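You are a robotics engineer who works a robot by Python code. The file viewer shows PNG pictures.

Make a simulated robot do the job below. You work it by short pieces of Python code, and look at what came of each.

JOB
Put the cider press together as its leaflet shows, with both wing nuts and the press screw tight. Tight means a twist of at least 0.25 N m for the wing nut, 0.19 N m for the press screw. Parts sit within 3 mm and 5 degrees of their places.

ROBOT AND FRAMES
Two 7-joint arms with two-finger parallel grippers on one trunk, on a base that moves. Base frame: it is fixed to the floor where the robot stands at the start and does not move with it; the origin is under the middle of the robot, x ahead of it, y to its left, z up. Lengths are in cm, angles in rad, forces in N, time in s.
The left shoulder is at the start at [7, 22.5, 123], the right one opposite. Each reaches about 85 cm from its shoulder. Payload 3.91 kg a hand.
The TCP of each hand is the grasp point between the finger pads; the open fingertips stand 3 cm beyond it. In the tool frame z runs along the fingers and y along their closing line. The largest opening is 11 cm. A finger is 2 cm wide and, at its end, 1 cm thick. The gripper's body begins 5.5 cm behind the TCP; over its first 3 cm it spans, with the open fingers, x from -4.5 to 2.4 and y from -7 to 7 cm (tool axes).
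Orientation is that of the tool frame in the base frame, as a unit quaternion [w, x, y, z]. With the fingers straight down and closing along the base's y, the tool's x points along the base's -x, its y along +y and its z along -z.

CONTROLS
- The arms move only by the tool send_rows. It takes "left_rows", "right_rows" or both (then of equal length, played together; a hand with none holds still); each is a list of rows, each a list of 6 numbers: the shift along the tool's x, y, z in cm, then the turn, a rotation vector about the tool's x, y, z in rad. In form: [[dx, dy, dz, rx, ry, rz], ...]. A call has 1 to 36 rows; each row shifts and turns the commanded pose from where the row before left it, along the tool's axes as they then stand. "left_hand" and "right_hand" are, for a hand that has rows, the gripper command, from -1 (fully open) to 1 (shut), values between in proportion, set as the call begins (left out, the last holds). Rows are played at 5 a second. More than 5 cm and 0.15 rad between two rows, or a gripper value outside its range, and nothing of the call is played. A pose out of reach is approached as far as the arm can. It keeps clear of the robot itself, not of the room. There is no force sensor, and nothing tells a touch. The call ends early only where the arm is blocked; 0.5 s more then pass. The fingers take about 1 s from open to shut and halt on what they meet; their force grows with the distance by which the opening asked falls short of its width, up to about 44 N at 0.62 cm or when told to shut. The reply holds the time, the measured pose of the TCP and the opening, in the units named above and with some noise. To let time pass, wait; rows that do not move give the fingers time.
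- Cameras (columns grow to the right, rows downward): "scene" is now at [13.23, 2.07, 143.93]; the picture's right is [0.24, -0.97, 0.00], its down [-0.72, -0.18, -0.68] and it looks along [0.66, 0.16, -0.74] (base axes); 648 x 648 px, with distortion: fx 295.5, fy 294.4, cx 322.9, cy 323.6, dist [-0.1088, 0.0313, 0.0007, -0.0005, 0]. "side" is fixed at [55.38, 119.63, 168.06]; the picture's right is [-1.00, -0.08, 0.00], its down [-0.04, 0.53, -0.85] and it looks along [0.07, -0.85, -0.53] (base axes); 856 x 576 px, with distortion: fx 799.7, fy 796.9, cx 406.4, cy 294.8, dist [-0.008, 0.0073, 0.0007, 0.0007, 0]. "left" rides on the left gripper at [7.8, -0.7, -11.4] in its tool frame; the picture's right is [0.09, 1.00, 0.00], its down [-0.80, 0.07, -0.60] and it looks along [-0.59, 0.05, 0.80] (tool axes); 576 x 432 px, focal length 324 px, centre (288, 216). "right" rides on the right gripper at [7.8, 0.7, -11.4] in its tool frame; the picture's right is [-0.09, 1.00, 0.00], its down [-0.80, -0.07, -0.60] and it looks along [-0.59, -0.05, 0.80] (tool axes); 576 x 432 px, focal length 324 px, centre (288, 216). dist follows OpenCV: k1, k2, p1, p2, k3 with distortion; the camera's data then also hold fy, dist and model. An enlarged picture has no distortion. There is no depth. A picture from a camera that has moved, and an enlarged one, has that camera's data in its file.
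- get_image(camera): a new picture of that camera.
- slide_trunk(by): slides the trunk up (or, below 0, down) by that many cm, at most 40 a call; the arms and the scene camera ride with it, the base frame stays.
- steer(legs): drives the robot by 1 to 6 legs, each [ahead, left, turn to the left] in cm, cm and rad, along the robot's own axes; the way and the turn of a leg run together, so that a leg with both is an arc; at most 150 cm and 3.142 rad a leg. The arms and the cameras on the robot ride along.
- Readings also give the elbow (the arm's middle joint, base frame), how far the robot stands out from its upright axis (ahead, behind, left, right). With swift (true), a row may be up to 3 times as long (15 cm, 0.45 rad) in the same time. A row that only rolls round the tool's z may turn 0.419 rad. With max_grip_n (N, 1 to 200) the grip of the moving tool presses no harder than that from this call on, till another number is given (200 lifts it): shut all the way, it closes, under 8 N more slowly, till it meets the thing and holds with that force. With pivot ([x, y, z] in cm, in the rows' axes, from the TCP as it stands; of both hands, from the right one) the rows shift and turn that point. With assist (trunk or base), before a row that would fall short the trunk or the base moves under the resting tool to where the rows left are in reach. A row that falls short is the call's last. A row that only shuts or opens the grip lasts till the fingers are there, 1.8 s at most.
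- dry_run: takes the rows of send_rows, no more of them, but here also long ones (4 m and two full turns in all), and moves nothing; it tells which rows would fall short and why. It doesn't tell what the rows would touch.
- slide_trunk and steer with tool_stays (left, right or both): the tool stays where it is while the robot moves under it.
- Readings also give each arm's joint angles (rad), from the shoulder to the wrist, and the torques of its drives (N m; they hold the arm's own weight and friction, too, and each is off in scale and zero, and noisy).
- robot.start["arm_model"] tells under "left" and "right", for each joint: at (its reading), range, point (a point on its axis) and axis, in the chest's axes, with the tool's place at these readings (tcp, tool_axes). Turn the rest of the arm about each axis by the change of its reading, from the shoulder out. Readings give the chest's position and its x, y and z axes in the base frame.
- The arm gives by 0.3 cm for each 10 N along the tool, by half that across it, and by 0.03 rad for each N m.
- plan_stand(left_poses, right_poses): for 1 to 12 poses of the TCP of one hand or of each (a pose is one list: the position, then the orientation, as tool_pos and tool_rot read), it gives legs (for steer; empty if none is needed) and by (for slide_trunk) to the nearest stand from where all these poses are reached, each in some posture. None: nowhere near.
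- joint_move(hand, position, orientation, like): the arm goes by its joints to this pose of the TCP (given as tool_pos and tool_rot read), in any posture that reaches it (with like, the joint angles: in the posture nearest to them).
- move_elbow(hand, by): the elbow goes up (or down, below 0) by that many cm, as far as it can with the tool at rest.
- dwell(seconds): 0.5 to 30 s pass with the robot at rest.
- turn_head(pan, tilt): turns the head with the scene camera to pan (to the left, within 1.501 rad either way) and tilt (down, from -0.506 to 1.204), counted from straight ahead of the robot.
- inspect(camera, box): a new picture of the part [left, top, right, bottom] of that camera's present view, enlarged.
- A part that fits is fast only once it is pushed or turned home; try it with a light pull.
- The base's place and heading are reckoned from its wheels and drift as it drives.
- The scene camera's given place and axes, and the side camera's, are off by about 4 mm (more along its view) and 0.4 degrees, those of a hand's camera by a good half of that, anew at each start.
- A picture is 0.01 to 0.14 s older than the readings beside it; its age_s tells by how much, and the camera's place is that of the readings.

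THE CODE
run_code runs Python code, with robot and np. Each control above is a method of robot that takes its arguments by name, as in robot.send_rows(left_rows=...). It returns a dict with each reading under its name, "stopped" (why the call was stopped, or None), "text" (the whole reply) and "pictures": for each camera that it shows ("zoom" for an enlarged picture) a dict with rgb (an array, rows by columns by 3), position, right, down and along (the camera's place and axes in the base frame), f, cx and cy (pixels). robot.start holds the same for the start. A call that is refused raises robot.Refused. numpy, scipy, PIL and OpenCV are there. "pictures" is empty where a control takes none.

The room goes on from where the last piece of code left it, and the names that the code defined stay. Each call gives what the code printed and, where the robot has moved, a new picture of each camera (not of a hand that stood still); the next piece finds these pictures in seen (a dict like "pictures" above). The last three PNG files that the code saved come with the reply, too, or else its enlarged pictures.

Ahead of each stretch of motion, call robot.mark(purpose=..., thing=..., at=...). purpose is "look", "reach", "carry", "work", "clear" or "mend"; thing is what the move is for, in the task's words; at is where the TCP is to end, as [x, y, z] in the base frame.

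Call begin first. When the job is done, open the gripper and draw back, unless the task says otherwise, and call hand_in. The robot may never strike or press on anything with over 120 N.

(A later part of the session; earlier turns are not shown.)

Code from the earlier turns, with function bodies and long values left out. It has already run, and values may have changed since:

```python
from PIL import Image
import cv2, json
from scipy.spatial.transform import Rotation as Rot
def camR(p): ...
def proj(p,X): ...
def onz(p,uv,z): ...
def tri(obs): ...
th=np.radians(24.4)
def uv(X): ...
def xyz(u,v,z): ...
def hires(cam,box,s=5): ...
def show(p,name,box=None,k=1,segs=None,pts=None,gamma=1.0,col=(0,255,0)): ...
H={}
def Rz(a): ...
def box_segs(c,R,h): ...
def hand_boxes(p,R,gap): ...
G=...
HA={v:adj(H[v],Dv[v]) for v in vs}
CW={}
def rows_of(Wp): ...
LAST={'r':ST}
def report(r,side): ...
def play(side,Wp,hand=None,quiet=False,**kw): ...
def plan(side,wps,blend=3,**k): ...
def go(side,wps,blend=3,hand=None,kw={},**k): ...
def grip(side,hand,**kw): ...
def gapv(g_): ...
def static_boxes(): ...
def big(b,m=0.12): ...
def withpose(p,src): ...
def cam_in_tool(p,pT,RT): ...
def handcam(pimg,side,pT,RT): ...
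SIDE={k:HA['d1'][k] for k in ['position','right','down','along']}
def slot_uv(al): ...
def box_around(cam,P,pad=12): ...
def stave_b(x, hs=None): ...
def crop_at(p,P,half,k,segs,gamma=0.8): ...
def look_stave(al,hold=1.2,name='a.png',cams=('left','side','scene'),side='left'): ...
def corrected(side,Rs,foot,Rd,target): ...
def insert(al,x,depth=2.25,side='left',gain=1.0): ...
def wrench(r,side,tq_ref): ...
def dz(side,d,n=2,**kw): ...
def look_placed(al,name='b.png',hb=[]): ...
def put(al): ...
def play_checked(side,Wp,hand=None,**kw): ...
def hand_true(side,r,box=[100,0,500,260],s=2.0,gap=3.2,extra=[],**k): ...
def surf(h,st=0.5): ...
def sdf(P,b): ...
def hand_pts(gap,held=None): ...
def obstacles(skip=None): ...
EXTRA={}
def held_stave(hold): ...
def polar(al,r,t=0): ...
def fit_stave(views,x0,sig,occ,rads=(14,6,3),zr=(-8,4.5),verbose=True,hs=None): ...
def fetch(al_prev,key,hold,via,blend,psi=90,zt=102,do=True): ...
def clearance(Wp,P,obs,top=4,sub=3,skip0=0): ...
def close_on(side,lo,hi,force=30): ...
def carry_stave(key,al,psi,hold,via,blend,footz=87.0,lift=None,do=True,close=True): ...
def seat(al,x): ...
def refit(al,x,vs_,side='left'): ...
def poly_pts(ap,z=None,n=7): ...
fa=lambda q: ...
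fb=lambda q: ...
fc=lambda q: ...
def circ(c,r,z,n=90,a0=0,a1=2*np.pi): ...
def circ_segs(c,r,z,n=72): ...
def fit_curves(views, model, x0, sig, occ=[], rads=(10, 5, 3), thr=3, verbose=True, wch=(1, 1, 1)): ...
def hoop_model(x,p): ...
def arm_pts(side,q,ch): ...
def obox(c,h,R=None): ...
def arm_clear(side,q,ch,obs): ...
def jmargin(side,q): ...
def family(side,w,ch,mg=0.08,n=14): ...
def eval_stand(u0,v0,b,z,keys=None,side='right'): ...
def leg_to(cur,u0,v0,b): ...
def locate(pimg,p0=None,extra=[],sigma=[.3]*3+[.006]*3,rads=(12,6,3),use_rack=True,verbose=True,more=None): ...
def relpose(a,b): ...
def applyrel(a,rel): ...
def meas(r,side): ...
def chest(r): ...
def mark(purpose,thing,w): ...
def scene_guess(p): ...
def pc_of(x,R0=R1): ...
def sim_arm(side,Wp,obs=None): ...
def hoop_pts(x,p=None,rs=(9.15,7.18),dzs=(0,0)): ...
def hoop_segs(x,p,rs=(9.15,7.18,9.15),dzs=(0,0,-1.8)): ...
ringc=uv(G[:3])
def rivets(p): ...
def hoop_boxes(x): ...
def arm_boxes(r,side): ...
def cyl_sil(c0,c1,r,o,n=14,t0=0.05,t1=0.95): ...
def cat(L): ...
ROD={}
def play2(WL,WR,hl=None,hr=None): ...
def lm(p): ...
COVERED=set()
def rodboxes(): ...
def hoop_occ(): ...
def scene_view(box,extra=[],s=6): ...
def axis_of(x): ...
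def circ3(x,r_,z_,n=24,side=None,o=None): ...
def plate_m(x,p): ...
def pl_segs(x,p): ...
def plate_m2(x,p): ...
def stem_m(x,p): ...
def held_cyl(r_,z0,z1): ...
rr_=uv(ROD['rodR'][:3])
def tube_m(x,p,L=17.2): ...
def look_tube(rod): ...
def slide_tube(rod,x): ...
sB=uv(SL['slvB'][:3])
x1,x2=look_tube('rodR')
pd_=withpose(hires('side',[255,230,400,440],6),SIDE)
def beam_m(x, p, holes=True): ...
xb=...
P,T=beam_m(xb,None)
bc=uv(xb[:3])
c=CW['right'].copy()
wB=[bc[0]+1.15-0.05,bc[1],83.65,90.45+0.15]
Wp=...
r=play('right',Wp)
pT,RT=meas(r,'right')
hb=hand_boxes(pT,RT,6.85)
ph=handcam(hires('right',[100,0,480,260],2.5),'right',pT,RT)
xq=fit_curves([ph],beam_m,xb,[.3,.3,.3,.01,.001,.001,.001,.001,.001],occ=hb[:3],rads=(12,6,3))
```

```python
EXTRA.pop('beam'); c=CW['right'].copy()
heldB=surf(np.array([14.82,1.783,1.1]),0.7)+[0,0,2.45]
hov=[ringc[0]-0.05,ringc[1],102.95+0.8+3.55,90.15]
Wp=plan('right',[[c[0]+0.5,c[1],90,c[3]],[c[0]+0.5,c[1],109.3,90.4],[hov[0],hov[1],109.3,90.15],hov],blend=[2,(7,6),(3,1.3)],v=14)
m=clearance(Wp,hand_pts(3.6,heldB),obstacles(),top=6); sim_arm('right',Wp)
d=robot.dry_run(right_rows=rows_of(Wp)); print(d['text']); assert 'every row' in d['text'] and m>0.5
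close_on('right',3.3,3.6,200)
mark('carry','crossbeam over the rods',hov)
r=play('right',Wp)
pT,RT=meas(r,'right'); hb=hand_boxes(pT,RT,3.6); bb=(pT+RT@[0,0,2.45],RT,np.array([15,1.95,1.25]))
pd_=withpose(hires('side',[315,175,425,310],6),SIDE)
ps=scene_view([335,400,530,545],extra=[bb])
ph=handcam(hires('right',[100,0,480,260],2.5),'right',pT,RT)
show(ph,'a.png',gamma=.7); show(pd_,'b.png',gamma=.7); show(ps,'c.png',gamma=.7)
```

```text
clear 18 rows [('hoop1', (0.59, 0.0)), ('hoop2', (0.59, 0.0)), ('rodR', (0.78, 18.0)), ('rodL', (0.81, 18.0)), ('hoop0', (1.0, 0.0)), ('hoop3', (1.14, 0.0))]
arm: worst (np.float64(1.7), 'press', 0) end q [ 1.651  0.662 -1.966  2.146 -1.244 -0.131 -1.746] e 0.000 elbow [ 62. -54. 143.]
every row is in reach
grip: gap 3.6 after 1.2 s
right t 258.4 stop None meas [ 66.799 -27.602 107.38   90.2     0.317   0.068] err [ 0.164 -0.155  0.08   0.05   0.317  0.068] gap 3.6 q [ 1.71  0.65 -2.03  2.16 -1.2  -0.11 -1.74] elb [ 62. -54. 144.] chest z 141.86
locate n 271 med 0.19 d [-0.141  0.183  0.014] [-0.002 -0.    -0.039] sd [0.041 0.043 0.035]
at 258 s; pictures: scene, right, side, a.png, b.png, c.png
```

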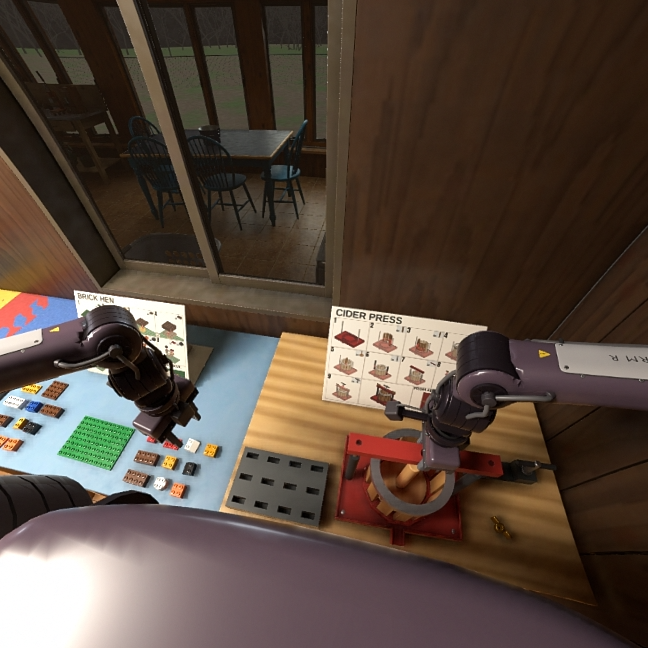

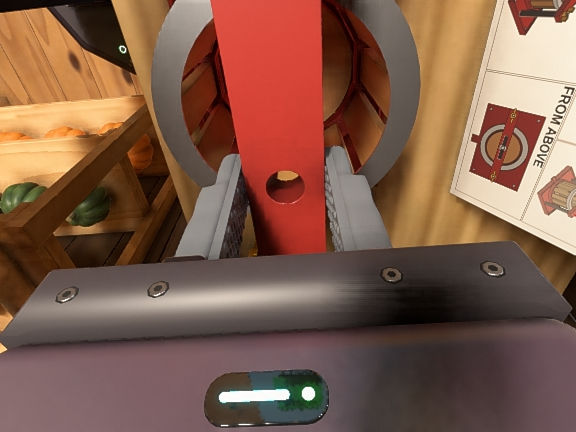

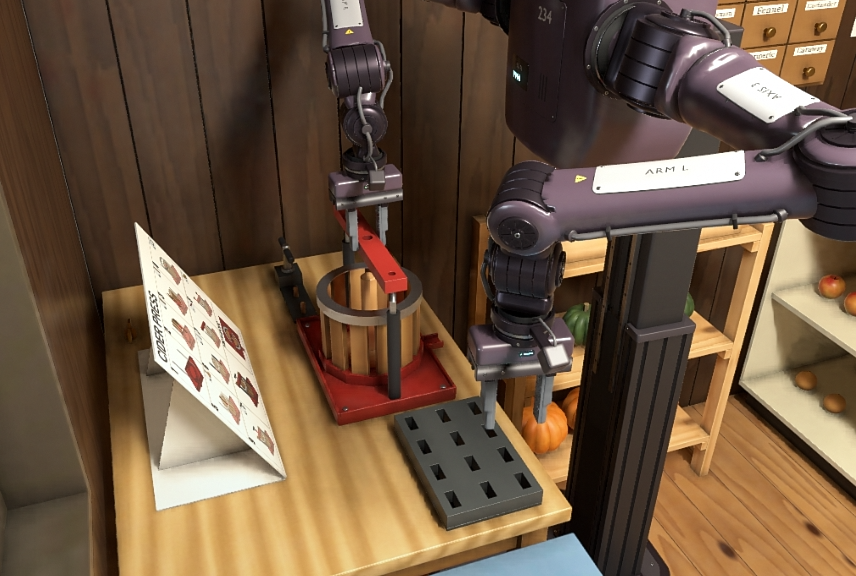

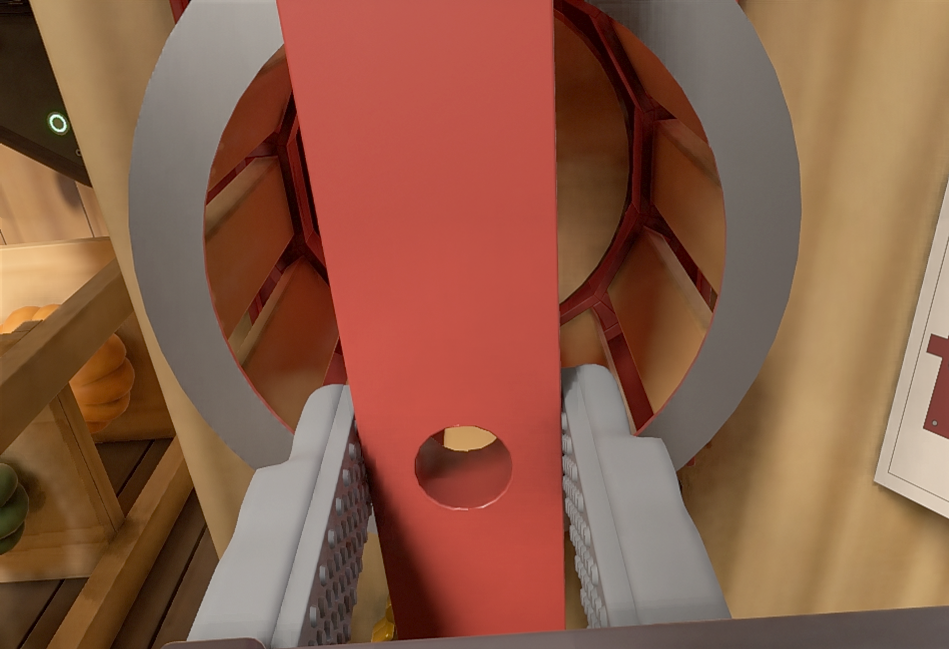

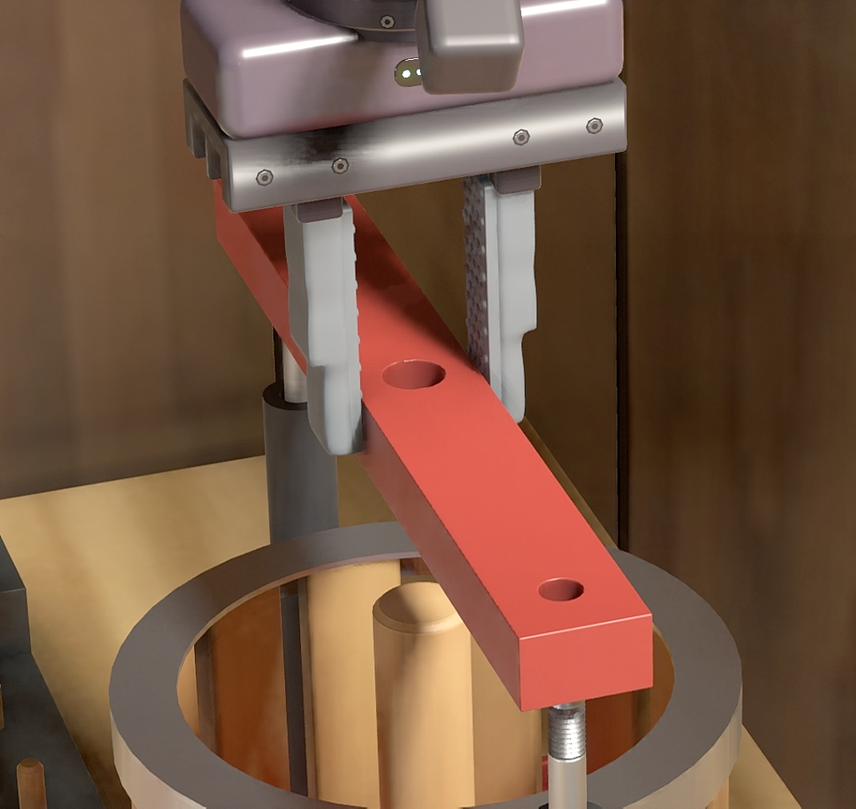

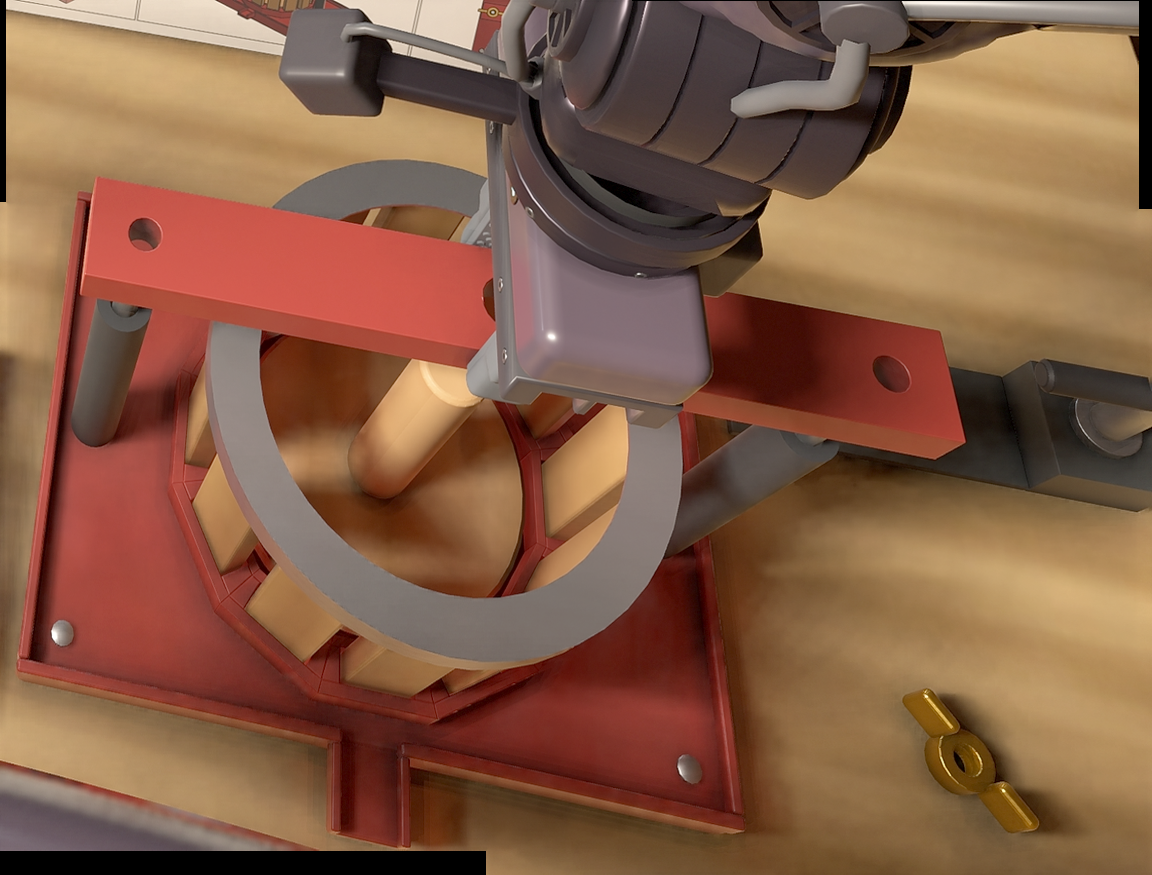

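```python
BD=xb[4:].copy()
def beam_R(x): return Rot.from_rotvec([x[3],x[4],0]).as_matrix()@Rz(x[5])
def beam6(x,p):
    P,T=beam_m(np.r_[0,0,0,0,BD],p); R=beam_R(x); o=(p['position']-x[:3])@R
    L=[(P,T)]; t=np.linspace(-.95,.95,30); sg=1 if p['cam']=='side' else -1
    L.append((np.c_[sg*BD[1]+0*t,t*BD[0],-2.2+0*t],np.tile([0,1.,0],(30,1))))
    t=np.linspace(-.8,.8,8)
    if p['cam']=='side':
        L.append((np.c_[t*BD[1],BD[0]+0*t,-2.2+0*t],np.tile([1.,0,0],(8,1))))
        for s_ in (-1,1): L.append((np.c_[s_*BD[1]+0*t,BD[0]+0*t,-1.1+t],np.tile([0,0,1.],(8,1))))
    P,T=cat(L); return x[:3]+P@R.T,T@R.T
ab=arm_boxes(r,'right')
x0=np.r_[pT+RT@[0,0,1.4],0,0,th+np.radians(0.1)]
xB=fit_curves([pd_,ps],beam6,x0,[.3,.3,.3,.02,.02,.02],occ=ab,rads=(12,6,3),wch=(1,.7,.7))
R=beam_R(xB); print('centre',uv(xB[:3])-ringc*[1,1,0],'yaw',np.degrees(xB[5]-th),'lean',np.degrees(uv(R[:,2])[:2]),'in tool',RT.T@(xB[:3]-pT))
for n,sg in (('rodL',1),('rodR',-1)): print(n,uv(xB[:3]+R@[0,sg*BD[2],-2.2]-ROD[n][:3]))
seg=lambda m,x,p:[(a-0.1*t,a+0.1*t) for a,t in zip(*m(x,p))]
show(pd_,'a.png',gamma=.7,segs=seg(beam6,xB,pd_)); show(ps,'b.png',gamma=.7,segs=seg(beam6,xB,ps))
```

```text
curves n [111, 70] med 0.27 sd [0.005 0.009 0.007 0.002 0.003 0.   ]
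centre [  0.079  -0.055 105.926] yaw 0.02401316759390448 lean [ 0.061 -0.424] in tool [ 0.099 -0.026  1.454]
rodL [ 0.07  -0.033  0.884]
rodR [ 0.085 -0.041  0.663]
at 258 s; pictures: a.png, b.png
```

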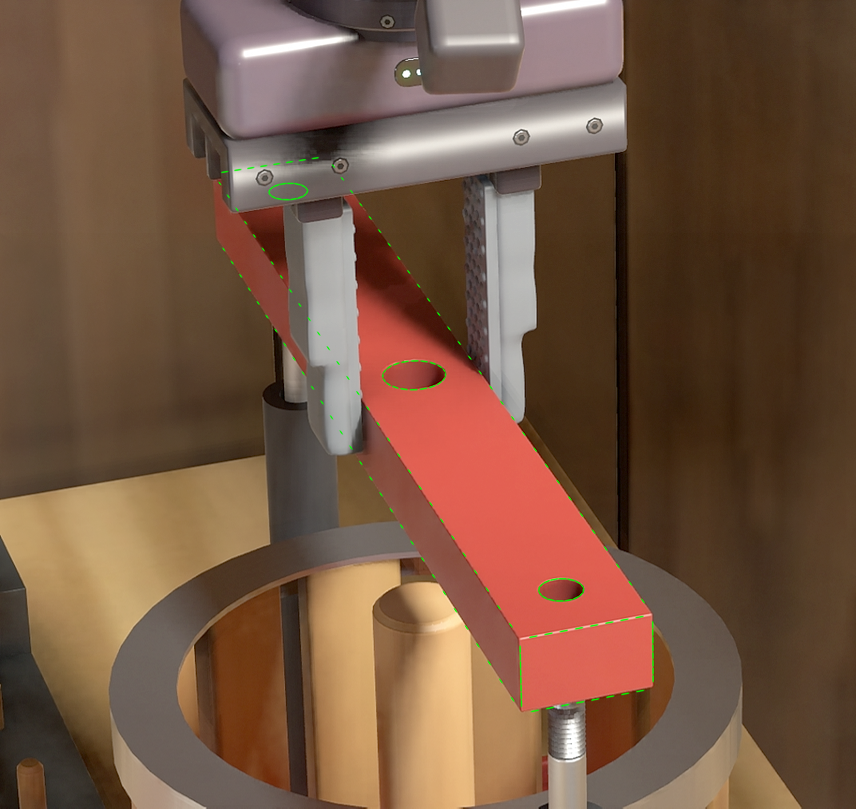

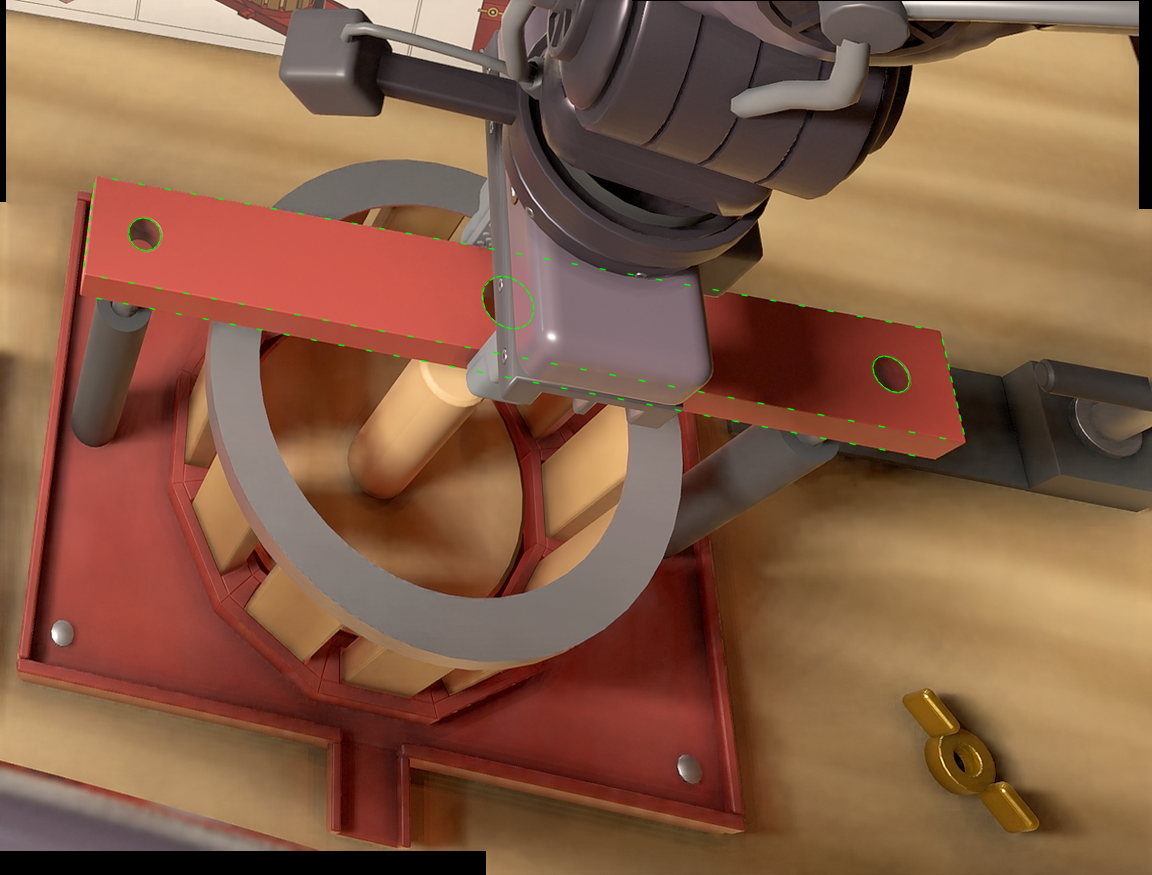

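```python
import inspect as _i
print(CW)
print(xB)
w1=corrected('right',beam_R(xB),xB[:3],Rz(th),np.r_[G[:2],105.55])
print(w1)
```

```text
{'right': array([ 66.635, -27.447, 107.3  ,  90.15 ,   0.   ,   0.   ]), 'left': array([ 63.,  20., 107.,  80.,   0.,   0.])}
[ 72.162   2.535 105.926   0.006   0.004   0.426]
[ 66.554 -27.383 106.923  90.126  -0.06   -0.424]
at 258 s; pictures: none, as the robot has not moved
```

```python
tq0=np.array(LAST['r']['right_joint torques'])
w2=w1.copy(); w2[2]=w1[2]-1.1
wf=w1.copy(); wf[2]=102.40
mark('carry','beam',wf)
Wp=np.array([CW['right'],(CW['right']+w1)/2,w1,w1+(w2-w1)/3,w1+2*(w2-w1)/3,w2])
r=play('right',Wp)
print(wrench(r,'right',tq0))
```

```text
right t 259.8 stop None meas [ 66.637 -27.377 105.95   90.2     0.323  -0.345] err [0.083 0.006 0.127 0.074 0.383 0.079] gap 3.6 q [ 1.67  0.63 -2.04  2.13 -1.18 -0.14 -1.74] elb [ 62. -53. 144.] chest z 141.86
[ 0.532  0.148 -0.701 -0.106  0.224  0.059]
at 260 s; pictures: scene, right, side
```

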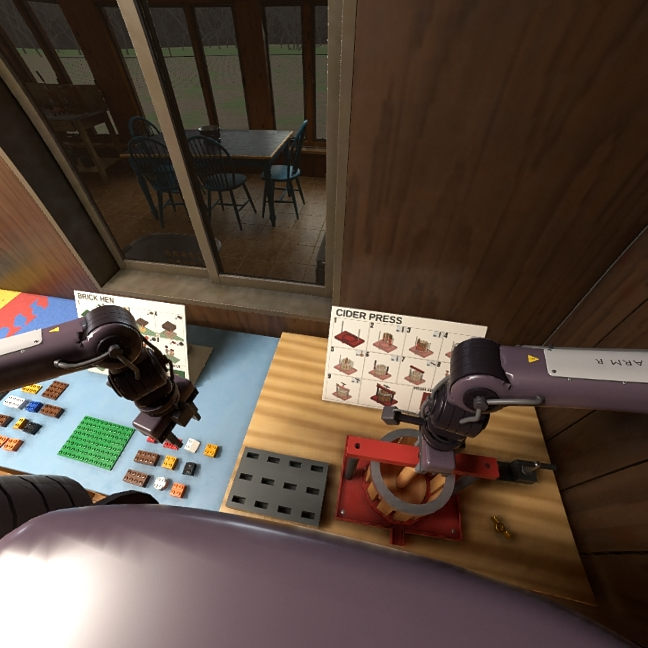

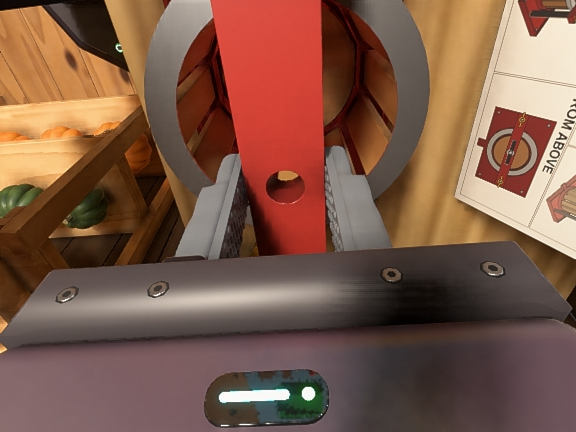

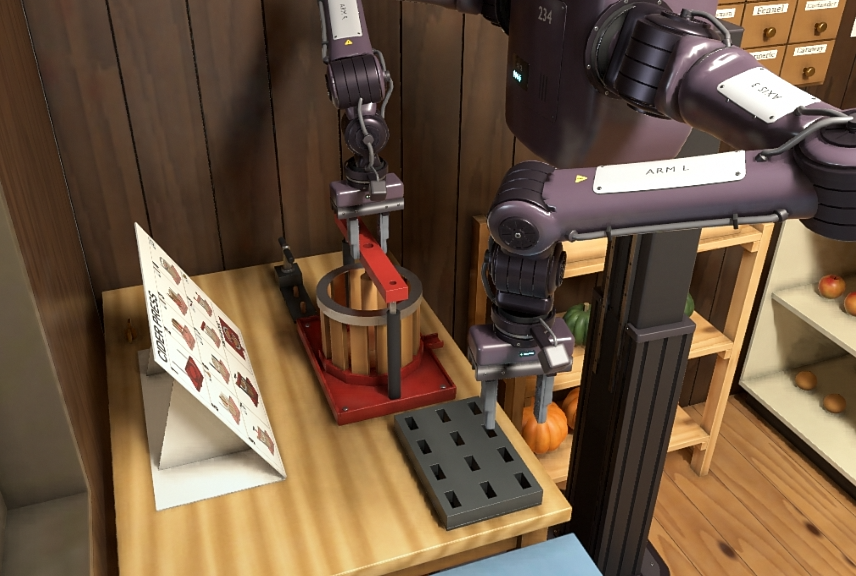

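```python
Wp=plan('right',[wf],v=4)
print(Wp[:,2])
r=play('right',Wp)
print(wrench(r,'right',tq0))
ps=withpose(hires('side',[290,190,450,350],5),SIDE)
```

```text
[105.823 105.713 105.381 104.83  104.111 103.393 102.841 102.51  102.4  ]
right t 261.9 stop None meas [ 66.598 -27.414 102.41   90.042   0.226  -0.283] err [ 0.044 -0.032  0.01  -0.084  0.286  0.141] gap 3.6 q [ 1.6   0.61 -2.09  2.07 -1.12 -0.22 -1.79] elb [ 63. -53. 141.] chest z 141.86
[-1.963  0.238  0.418 -0.148  0.015  0.111]
at 262 s; pictures: scene, right, side, 507_zoom.png, 508_zoom.png
```

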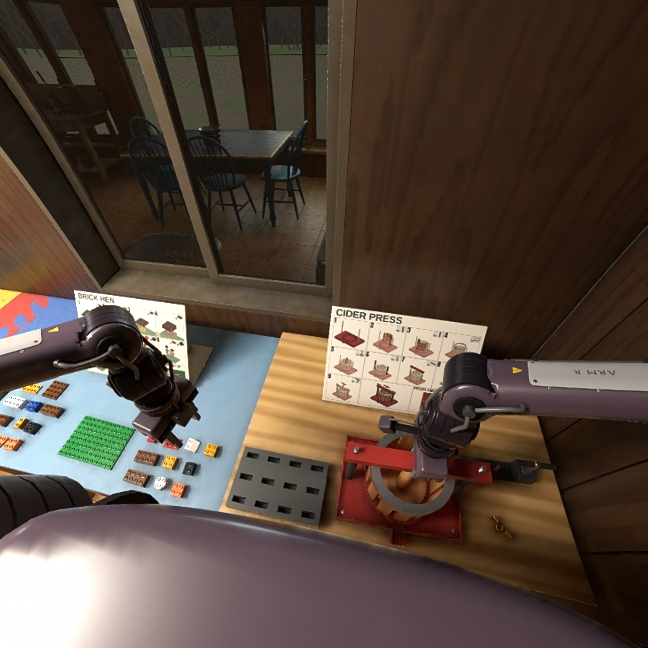

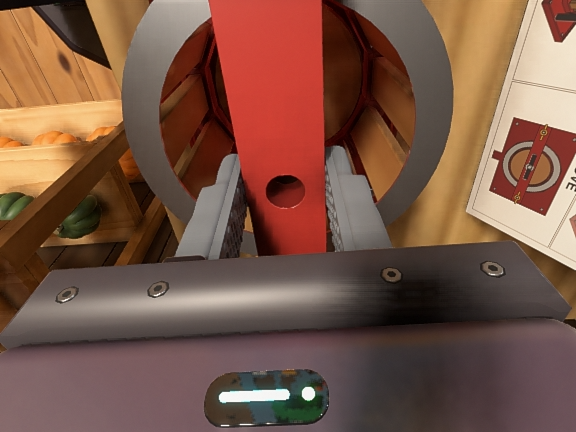

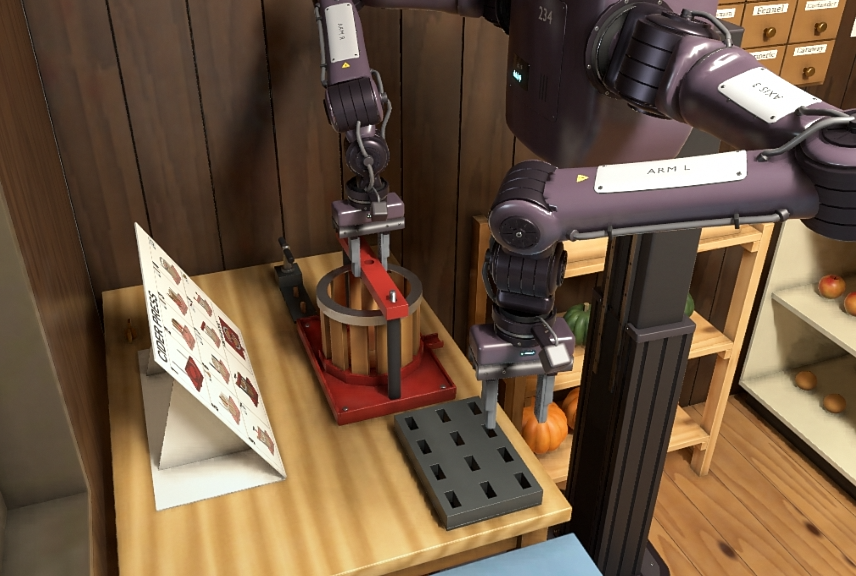

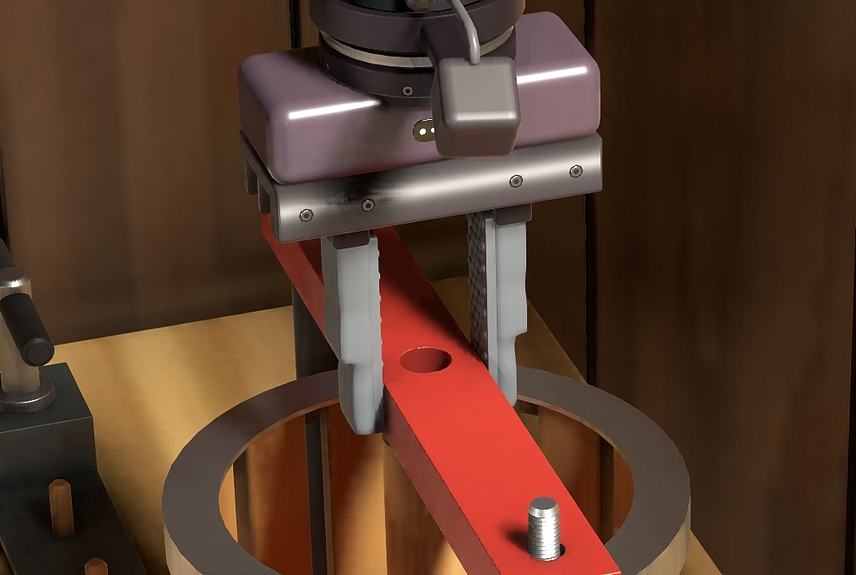

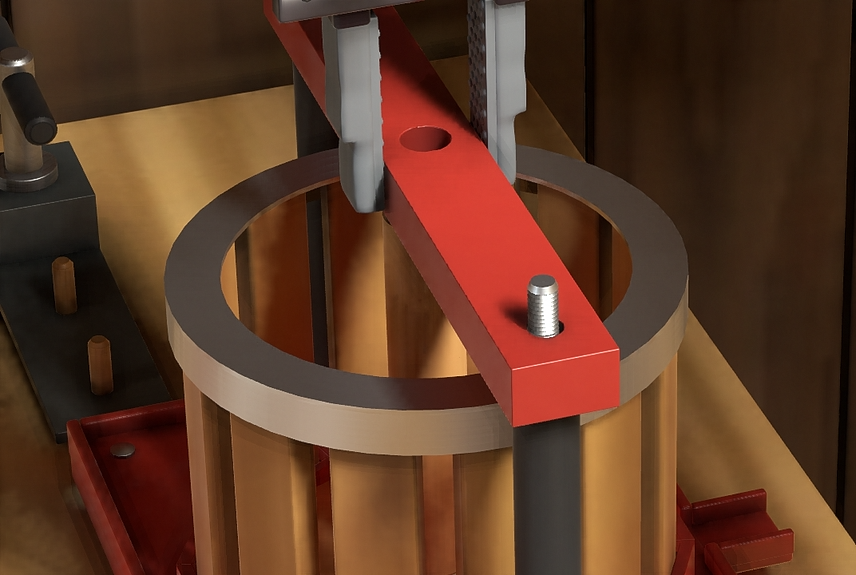

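```python
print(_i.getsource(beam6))
r=LAST['r']
x0=xB.copy(); x0[:2]=G[:2]; x0[2]=101.05; x0[3:5]=0
bb=(np.r_[G[:2],100.0],Rz(th),np.array([1.7,14.7,1.0]))
pc=scene_view([335,400,500,545],extra=[big(bb)])
occ=arm_boxes(r,'right')+arm_boxes(r,'left')
xB2=fit_curves([ps,pc],beam6,x0,[.3,.3,.5,.02,.02,.02],occ=occ,rads=(8,4,3))
print(uv(xB2[:3]),uv(xB2[:3])[:2]-ringc,np.degrees(uv(np.r_[xB2[3:5],0])),np.degrees(xB2[5]-th))
show(ps,'a.png',segs=seg(beam6,xB2,ps)); show(pc,'b.png',segs=seg(beam6,xB2,pc))
```

```text
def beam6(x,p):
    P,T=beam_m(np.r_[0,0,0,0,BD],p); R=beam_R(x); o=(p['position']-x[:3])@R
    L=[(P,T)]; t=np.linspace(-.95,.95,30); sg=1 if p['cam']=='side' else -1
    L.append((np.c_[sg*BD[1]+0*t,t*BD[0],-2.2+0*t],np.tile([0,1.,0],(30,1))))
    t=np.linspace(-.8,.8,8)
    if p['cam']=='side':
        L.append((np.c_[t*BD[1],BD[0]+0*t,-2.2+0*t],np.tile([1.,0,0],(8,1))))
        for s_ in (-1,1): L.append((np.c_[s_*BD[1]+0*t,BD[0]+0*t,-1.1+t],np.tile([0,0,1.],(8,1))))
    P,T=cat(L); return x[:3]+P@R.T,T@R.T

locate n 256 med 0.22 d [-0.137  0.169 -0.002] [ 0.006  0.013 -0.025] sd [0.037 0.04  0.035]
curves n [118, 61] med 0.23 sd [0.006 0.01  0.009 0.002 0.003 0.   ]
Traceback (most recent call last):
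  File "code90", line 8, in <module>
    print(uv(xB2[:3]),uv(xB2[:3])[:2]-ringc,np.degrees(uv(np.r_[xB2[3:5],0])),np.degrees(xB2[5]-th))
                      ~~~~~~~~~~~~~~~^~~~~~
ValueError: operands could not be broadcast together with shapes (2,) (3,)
at 262 s; pictures: 511_zoom.png, 512_zoom.png, 513_zoom.png
```

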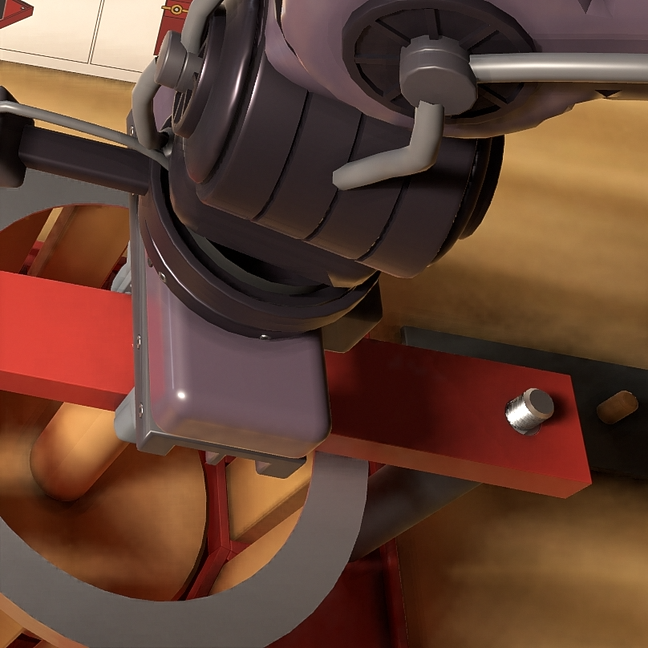

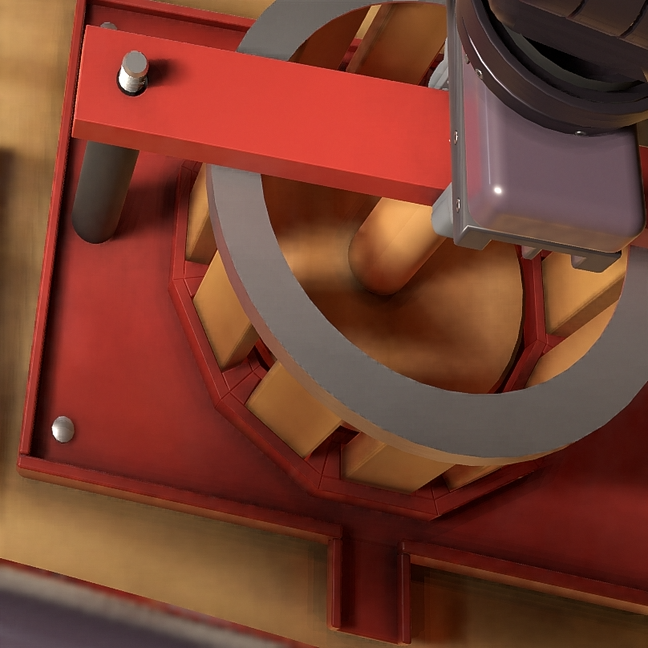

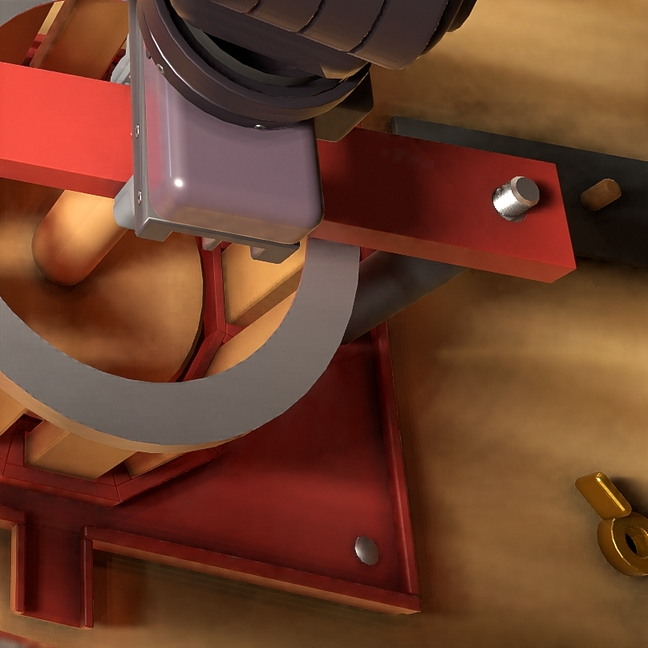

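```python
print(uv(xB2[:3]),uv(xB2[:3])[:2]-ringc[:2],np.degrees(uv(np.r_[xB2[3:5],0])),np.degrees(xB2[5]-th))
pn=scene_view([400,430,570,560],extra=[big(bb)])
H['s10']=pn
q=proj(pn,xyz(60.3,-52,81))
show(pn,'a.png',[q[0]-110,q[1]-110,q[0]+110,q[1]+110],k=4,gamma=0.7)
q=proj(pn,xyz(74.8,-60.8,86))
show(pn,'b.png',[q[0]-200,q[1]-140,q[0]+200,q[1]+140],k=2.5,gamma=0.6)
show(ps,'c.png',segs=seg(beam6,xB2,ps))
```

```text
[ 66.597 -27.457 101.232] [-0.088 -0.009] [-0.245 -0.263  0.   ] 0.003964034140503222
locate n 99 med 0.2 d [-0.107  0.155 -0.035] [ 0.006  0.025 -0.02 ] sd [0.06  0.053 0.102]
at 262 s; pictures: a.png, b.png, c.png
```

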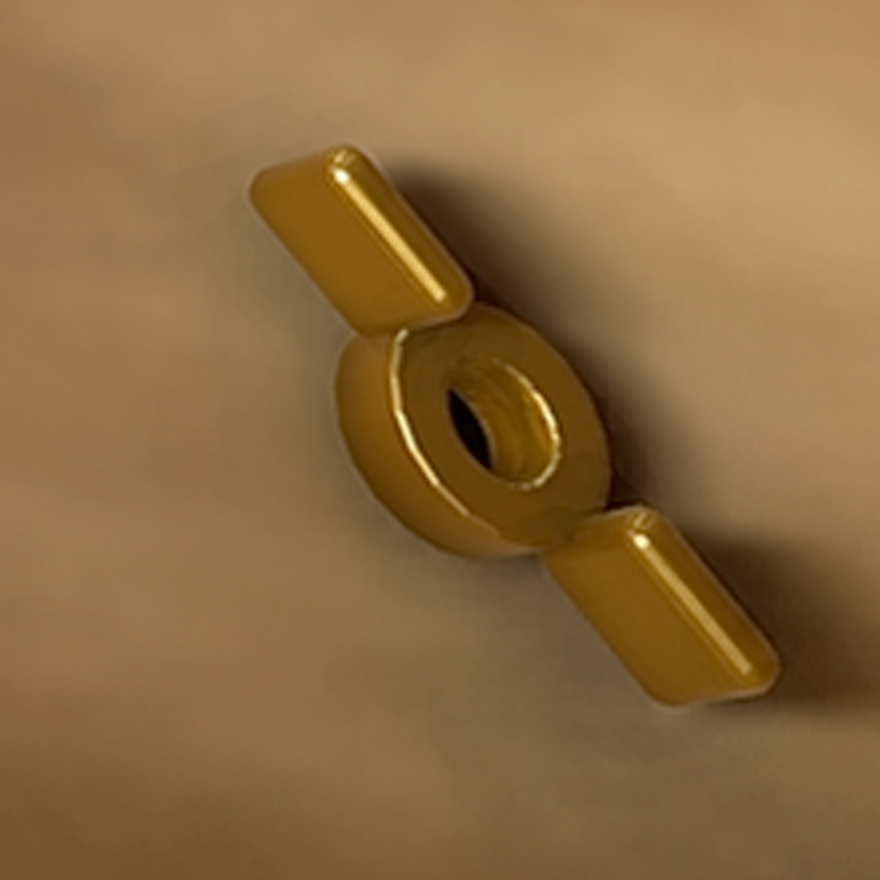

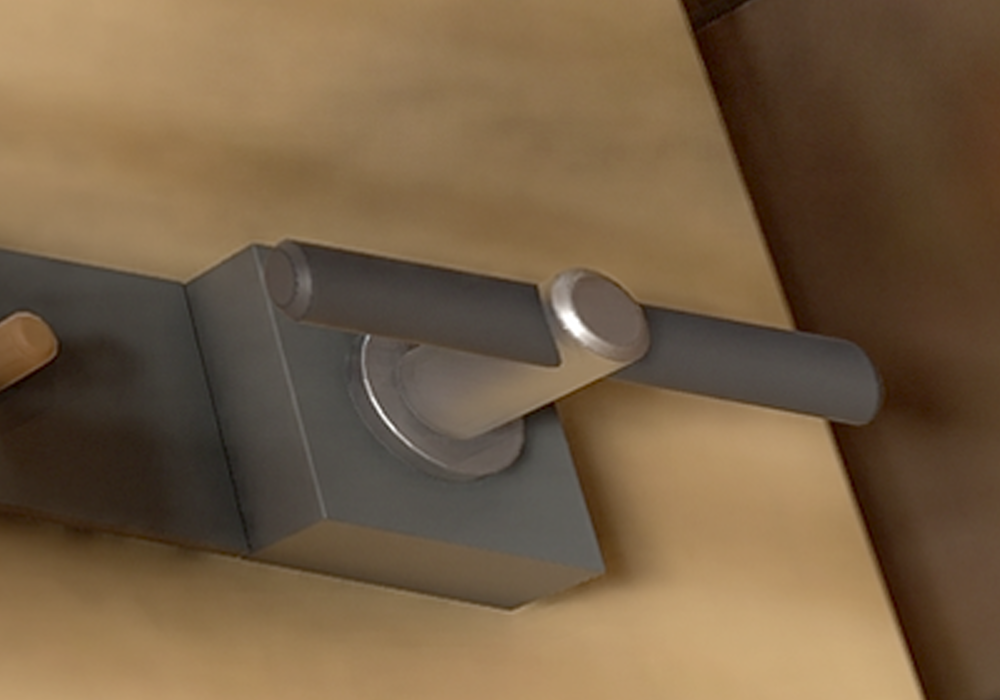

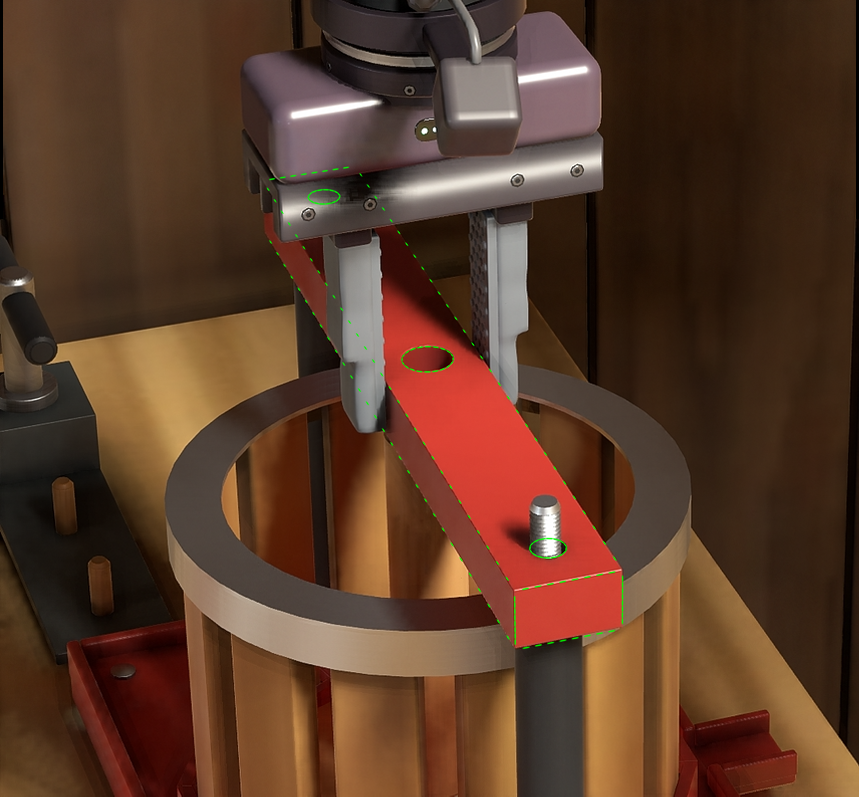

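```python
N0=xyz(60.3,-52,81)
tiles=[]
for k,p in H.items():
    if not isinstance(p,dict) or 'position' not in p: print(k,type(p)); continue
    q=proj(p,N0); h,w=p['rgb'].shape[:2]; d=(N0-p['position'])@camR(p)[2]
    if d>0 and 0<q[0]<w and 0<q[1]<h:
        s=p['f']/d; print(k,uv(p['position']).round(1),'px/cm',round(s,1))
        t=crop_at(p,N0,(160,160),45/s,None,0.7).copy(); cv2.putText(t,k,(5,20),0,0.7,(0,255,0),2); tiles.append(t)
while len(tiles)%4: tiles.append(np.zeros_like(tiles[0]))
Image.fromarray(np.vstack([np.hstack(tiles[i:i+4]) for i in range(0,len(tiles),4)])).save('a.png')
N1=xyz(107.77,-51.45,81); tiles=[]
for k,p in H.items():
    if not isinstance(p,dict) or 'position' not in p: continue
    q=proj(p,N1); h,w=p['rgb'].shape[:2]; d=(N1-p['position'])@camR(p)[2]
    if d>0 and 0<q[0]<w and 0<q[1]<h:
        s=p['f']/d; print('far',k,uv(p['position']).round(1),'px/cm',round(s,1))
        t=crop_at(p,N1,(160,160),45/s,None,0.7).copy(); cv2.putText(t,k,(5,20),0,0.7,(0,255,0),2); tiles.append(t)
while len(tiles)%4: tiles.append(np.zeros_like(tiles[0]))
Image.fromarray(np.vstack([np.hstack(tiles[i:i+4]) for i in range(0,len(tiles),4)])).save('b.png')
```

```text
r1 [ 35.9 -24.6 138.7] px/cm 19.3
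s1 [ 28.  -18.4 158.9] px/cm 20.1
d1 [ 99.9  86.1 168.1] px/cm 28.4
l6 [ 55.5 -31.1 111.3] px/cm 50.3
s3 [ 27.4 -18.1 159.6] px/cm 20.3
d3 [ 99.9  86.1 167.9] px/cm 28.4
s5 [ 45.1 -11.6 156.4] px/cm 24.5
r2 [ 70.5 -23.8 128. ] px/cm 20.6
s7 [ 45.3 -11.7 163.1] px/cm 23.8
s8 [ 45.1 -11.5 163.5] px/cm 23.7
d8 [ 99.9  86.1 167.9] px/cm 28.5
d9 [ 99.9  86.1 167.9] px/cm 28.5
s10 [ 45.1 -11.4 163.2] px/cm 22.8
far s3 [ 27.4 -18.1 159.6] px/cm 14.8
far d3 [ 99.9  86.1 167.9] px/cm 31.0
far r4 [ 67.7 -32.6 131.7] px/cm 39.1
at 262 s; pictures: a.png, b.png
```

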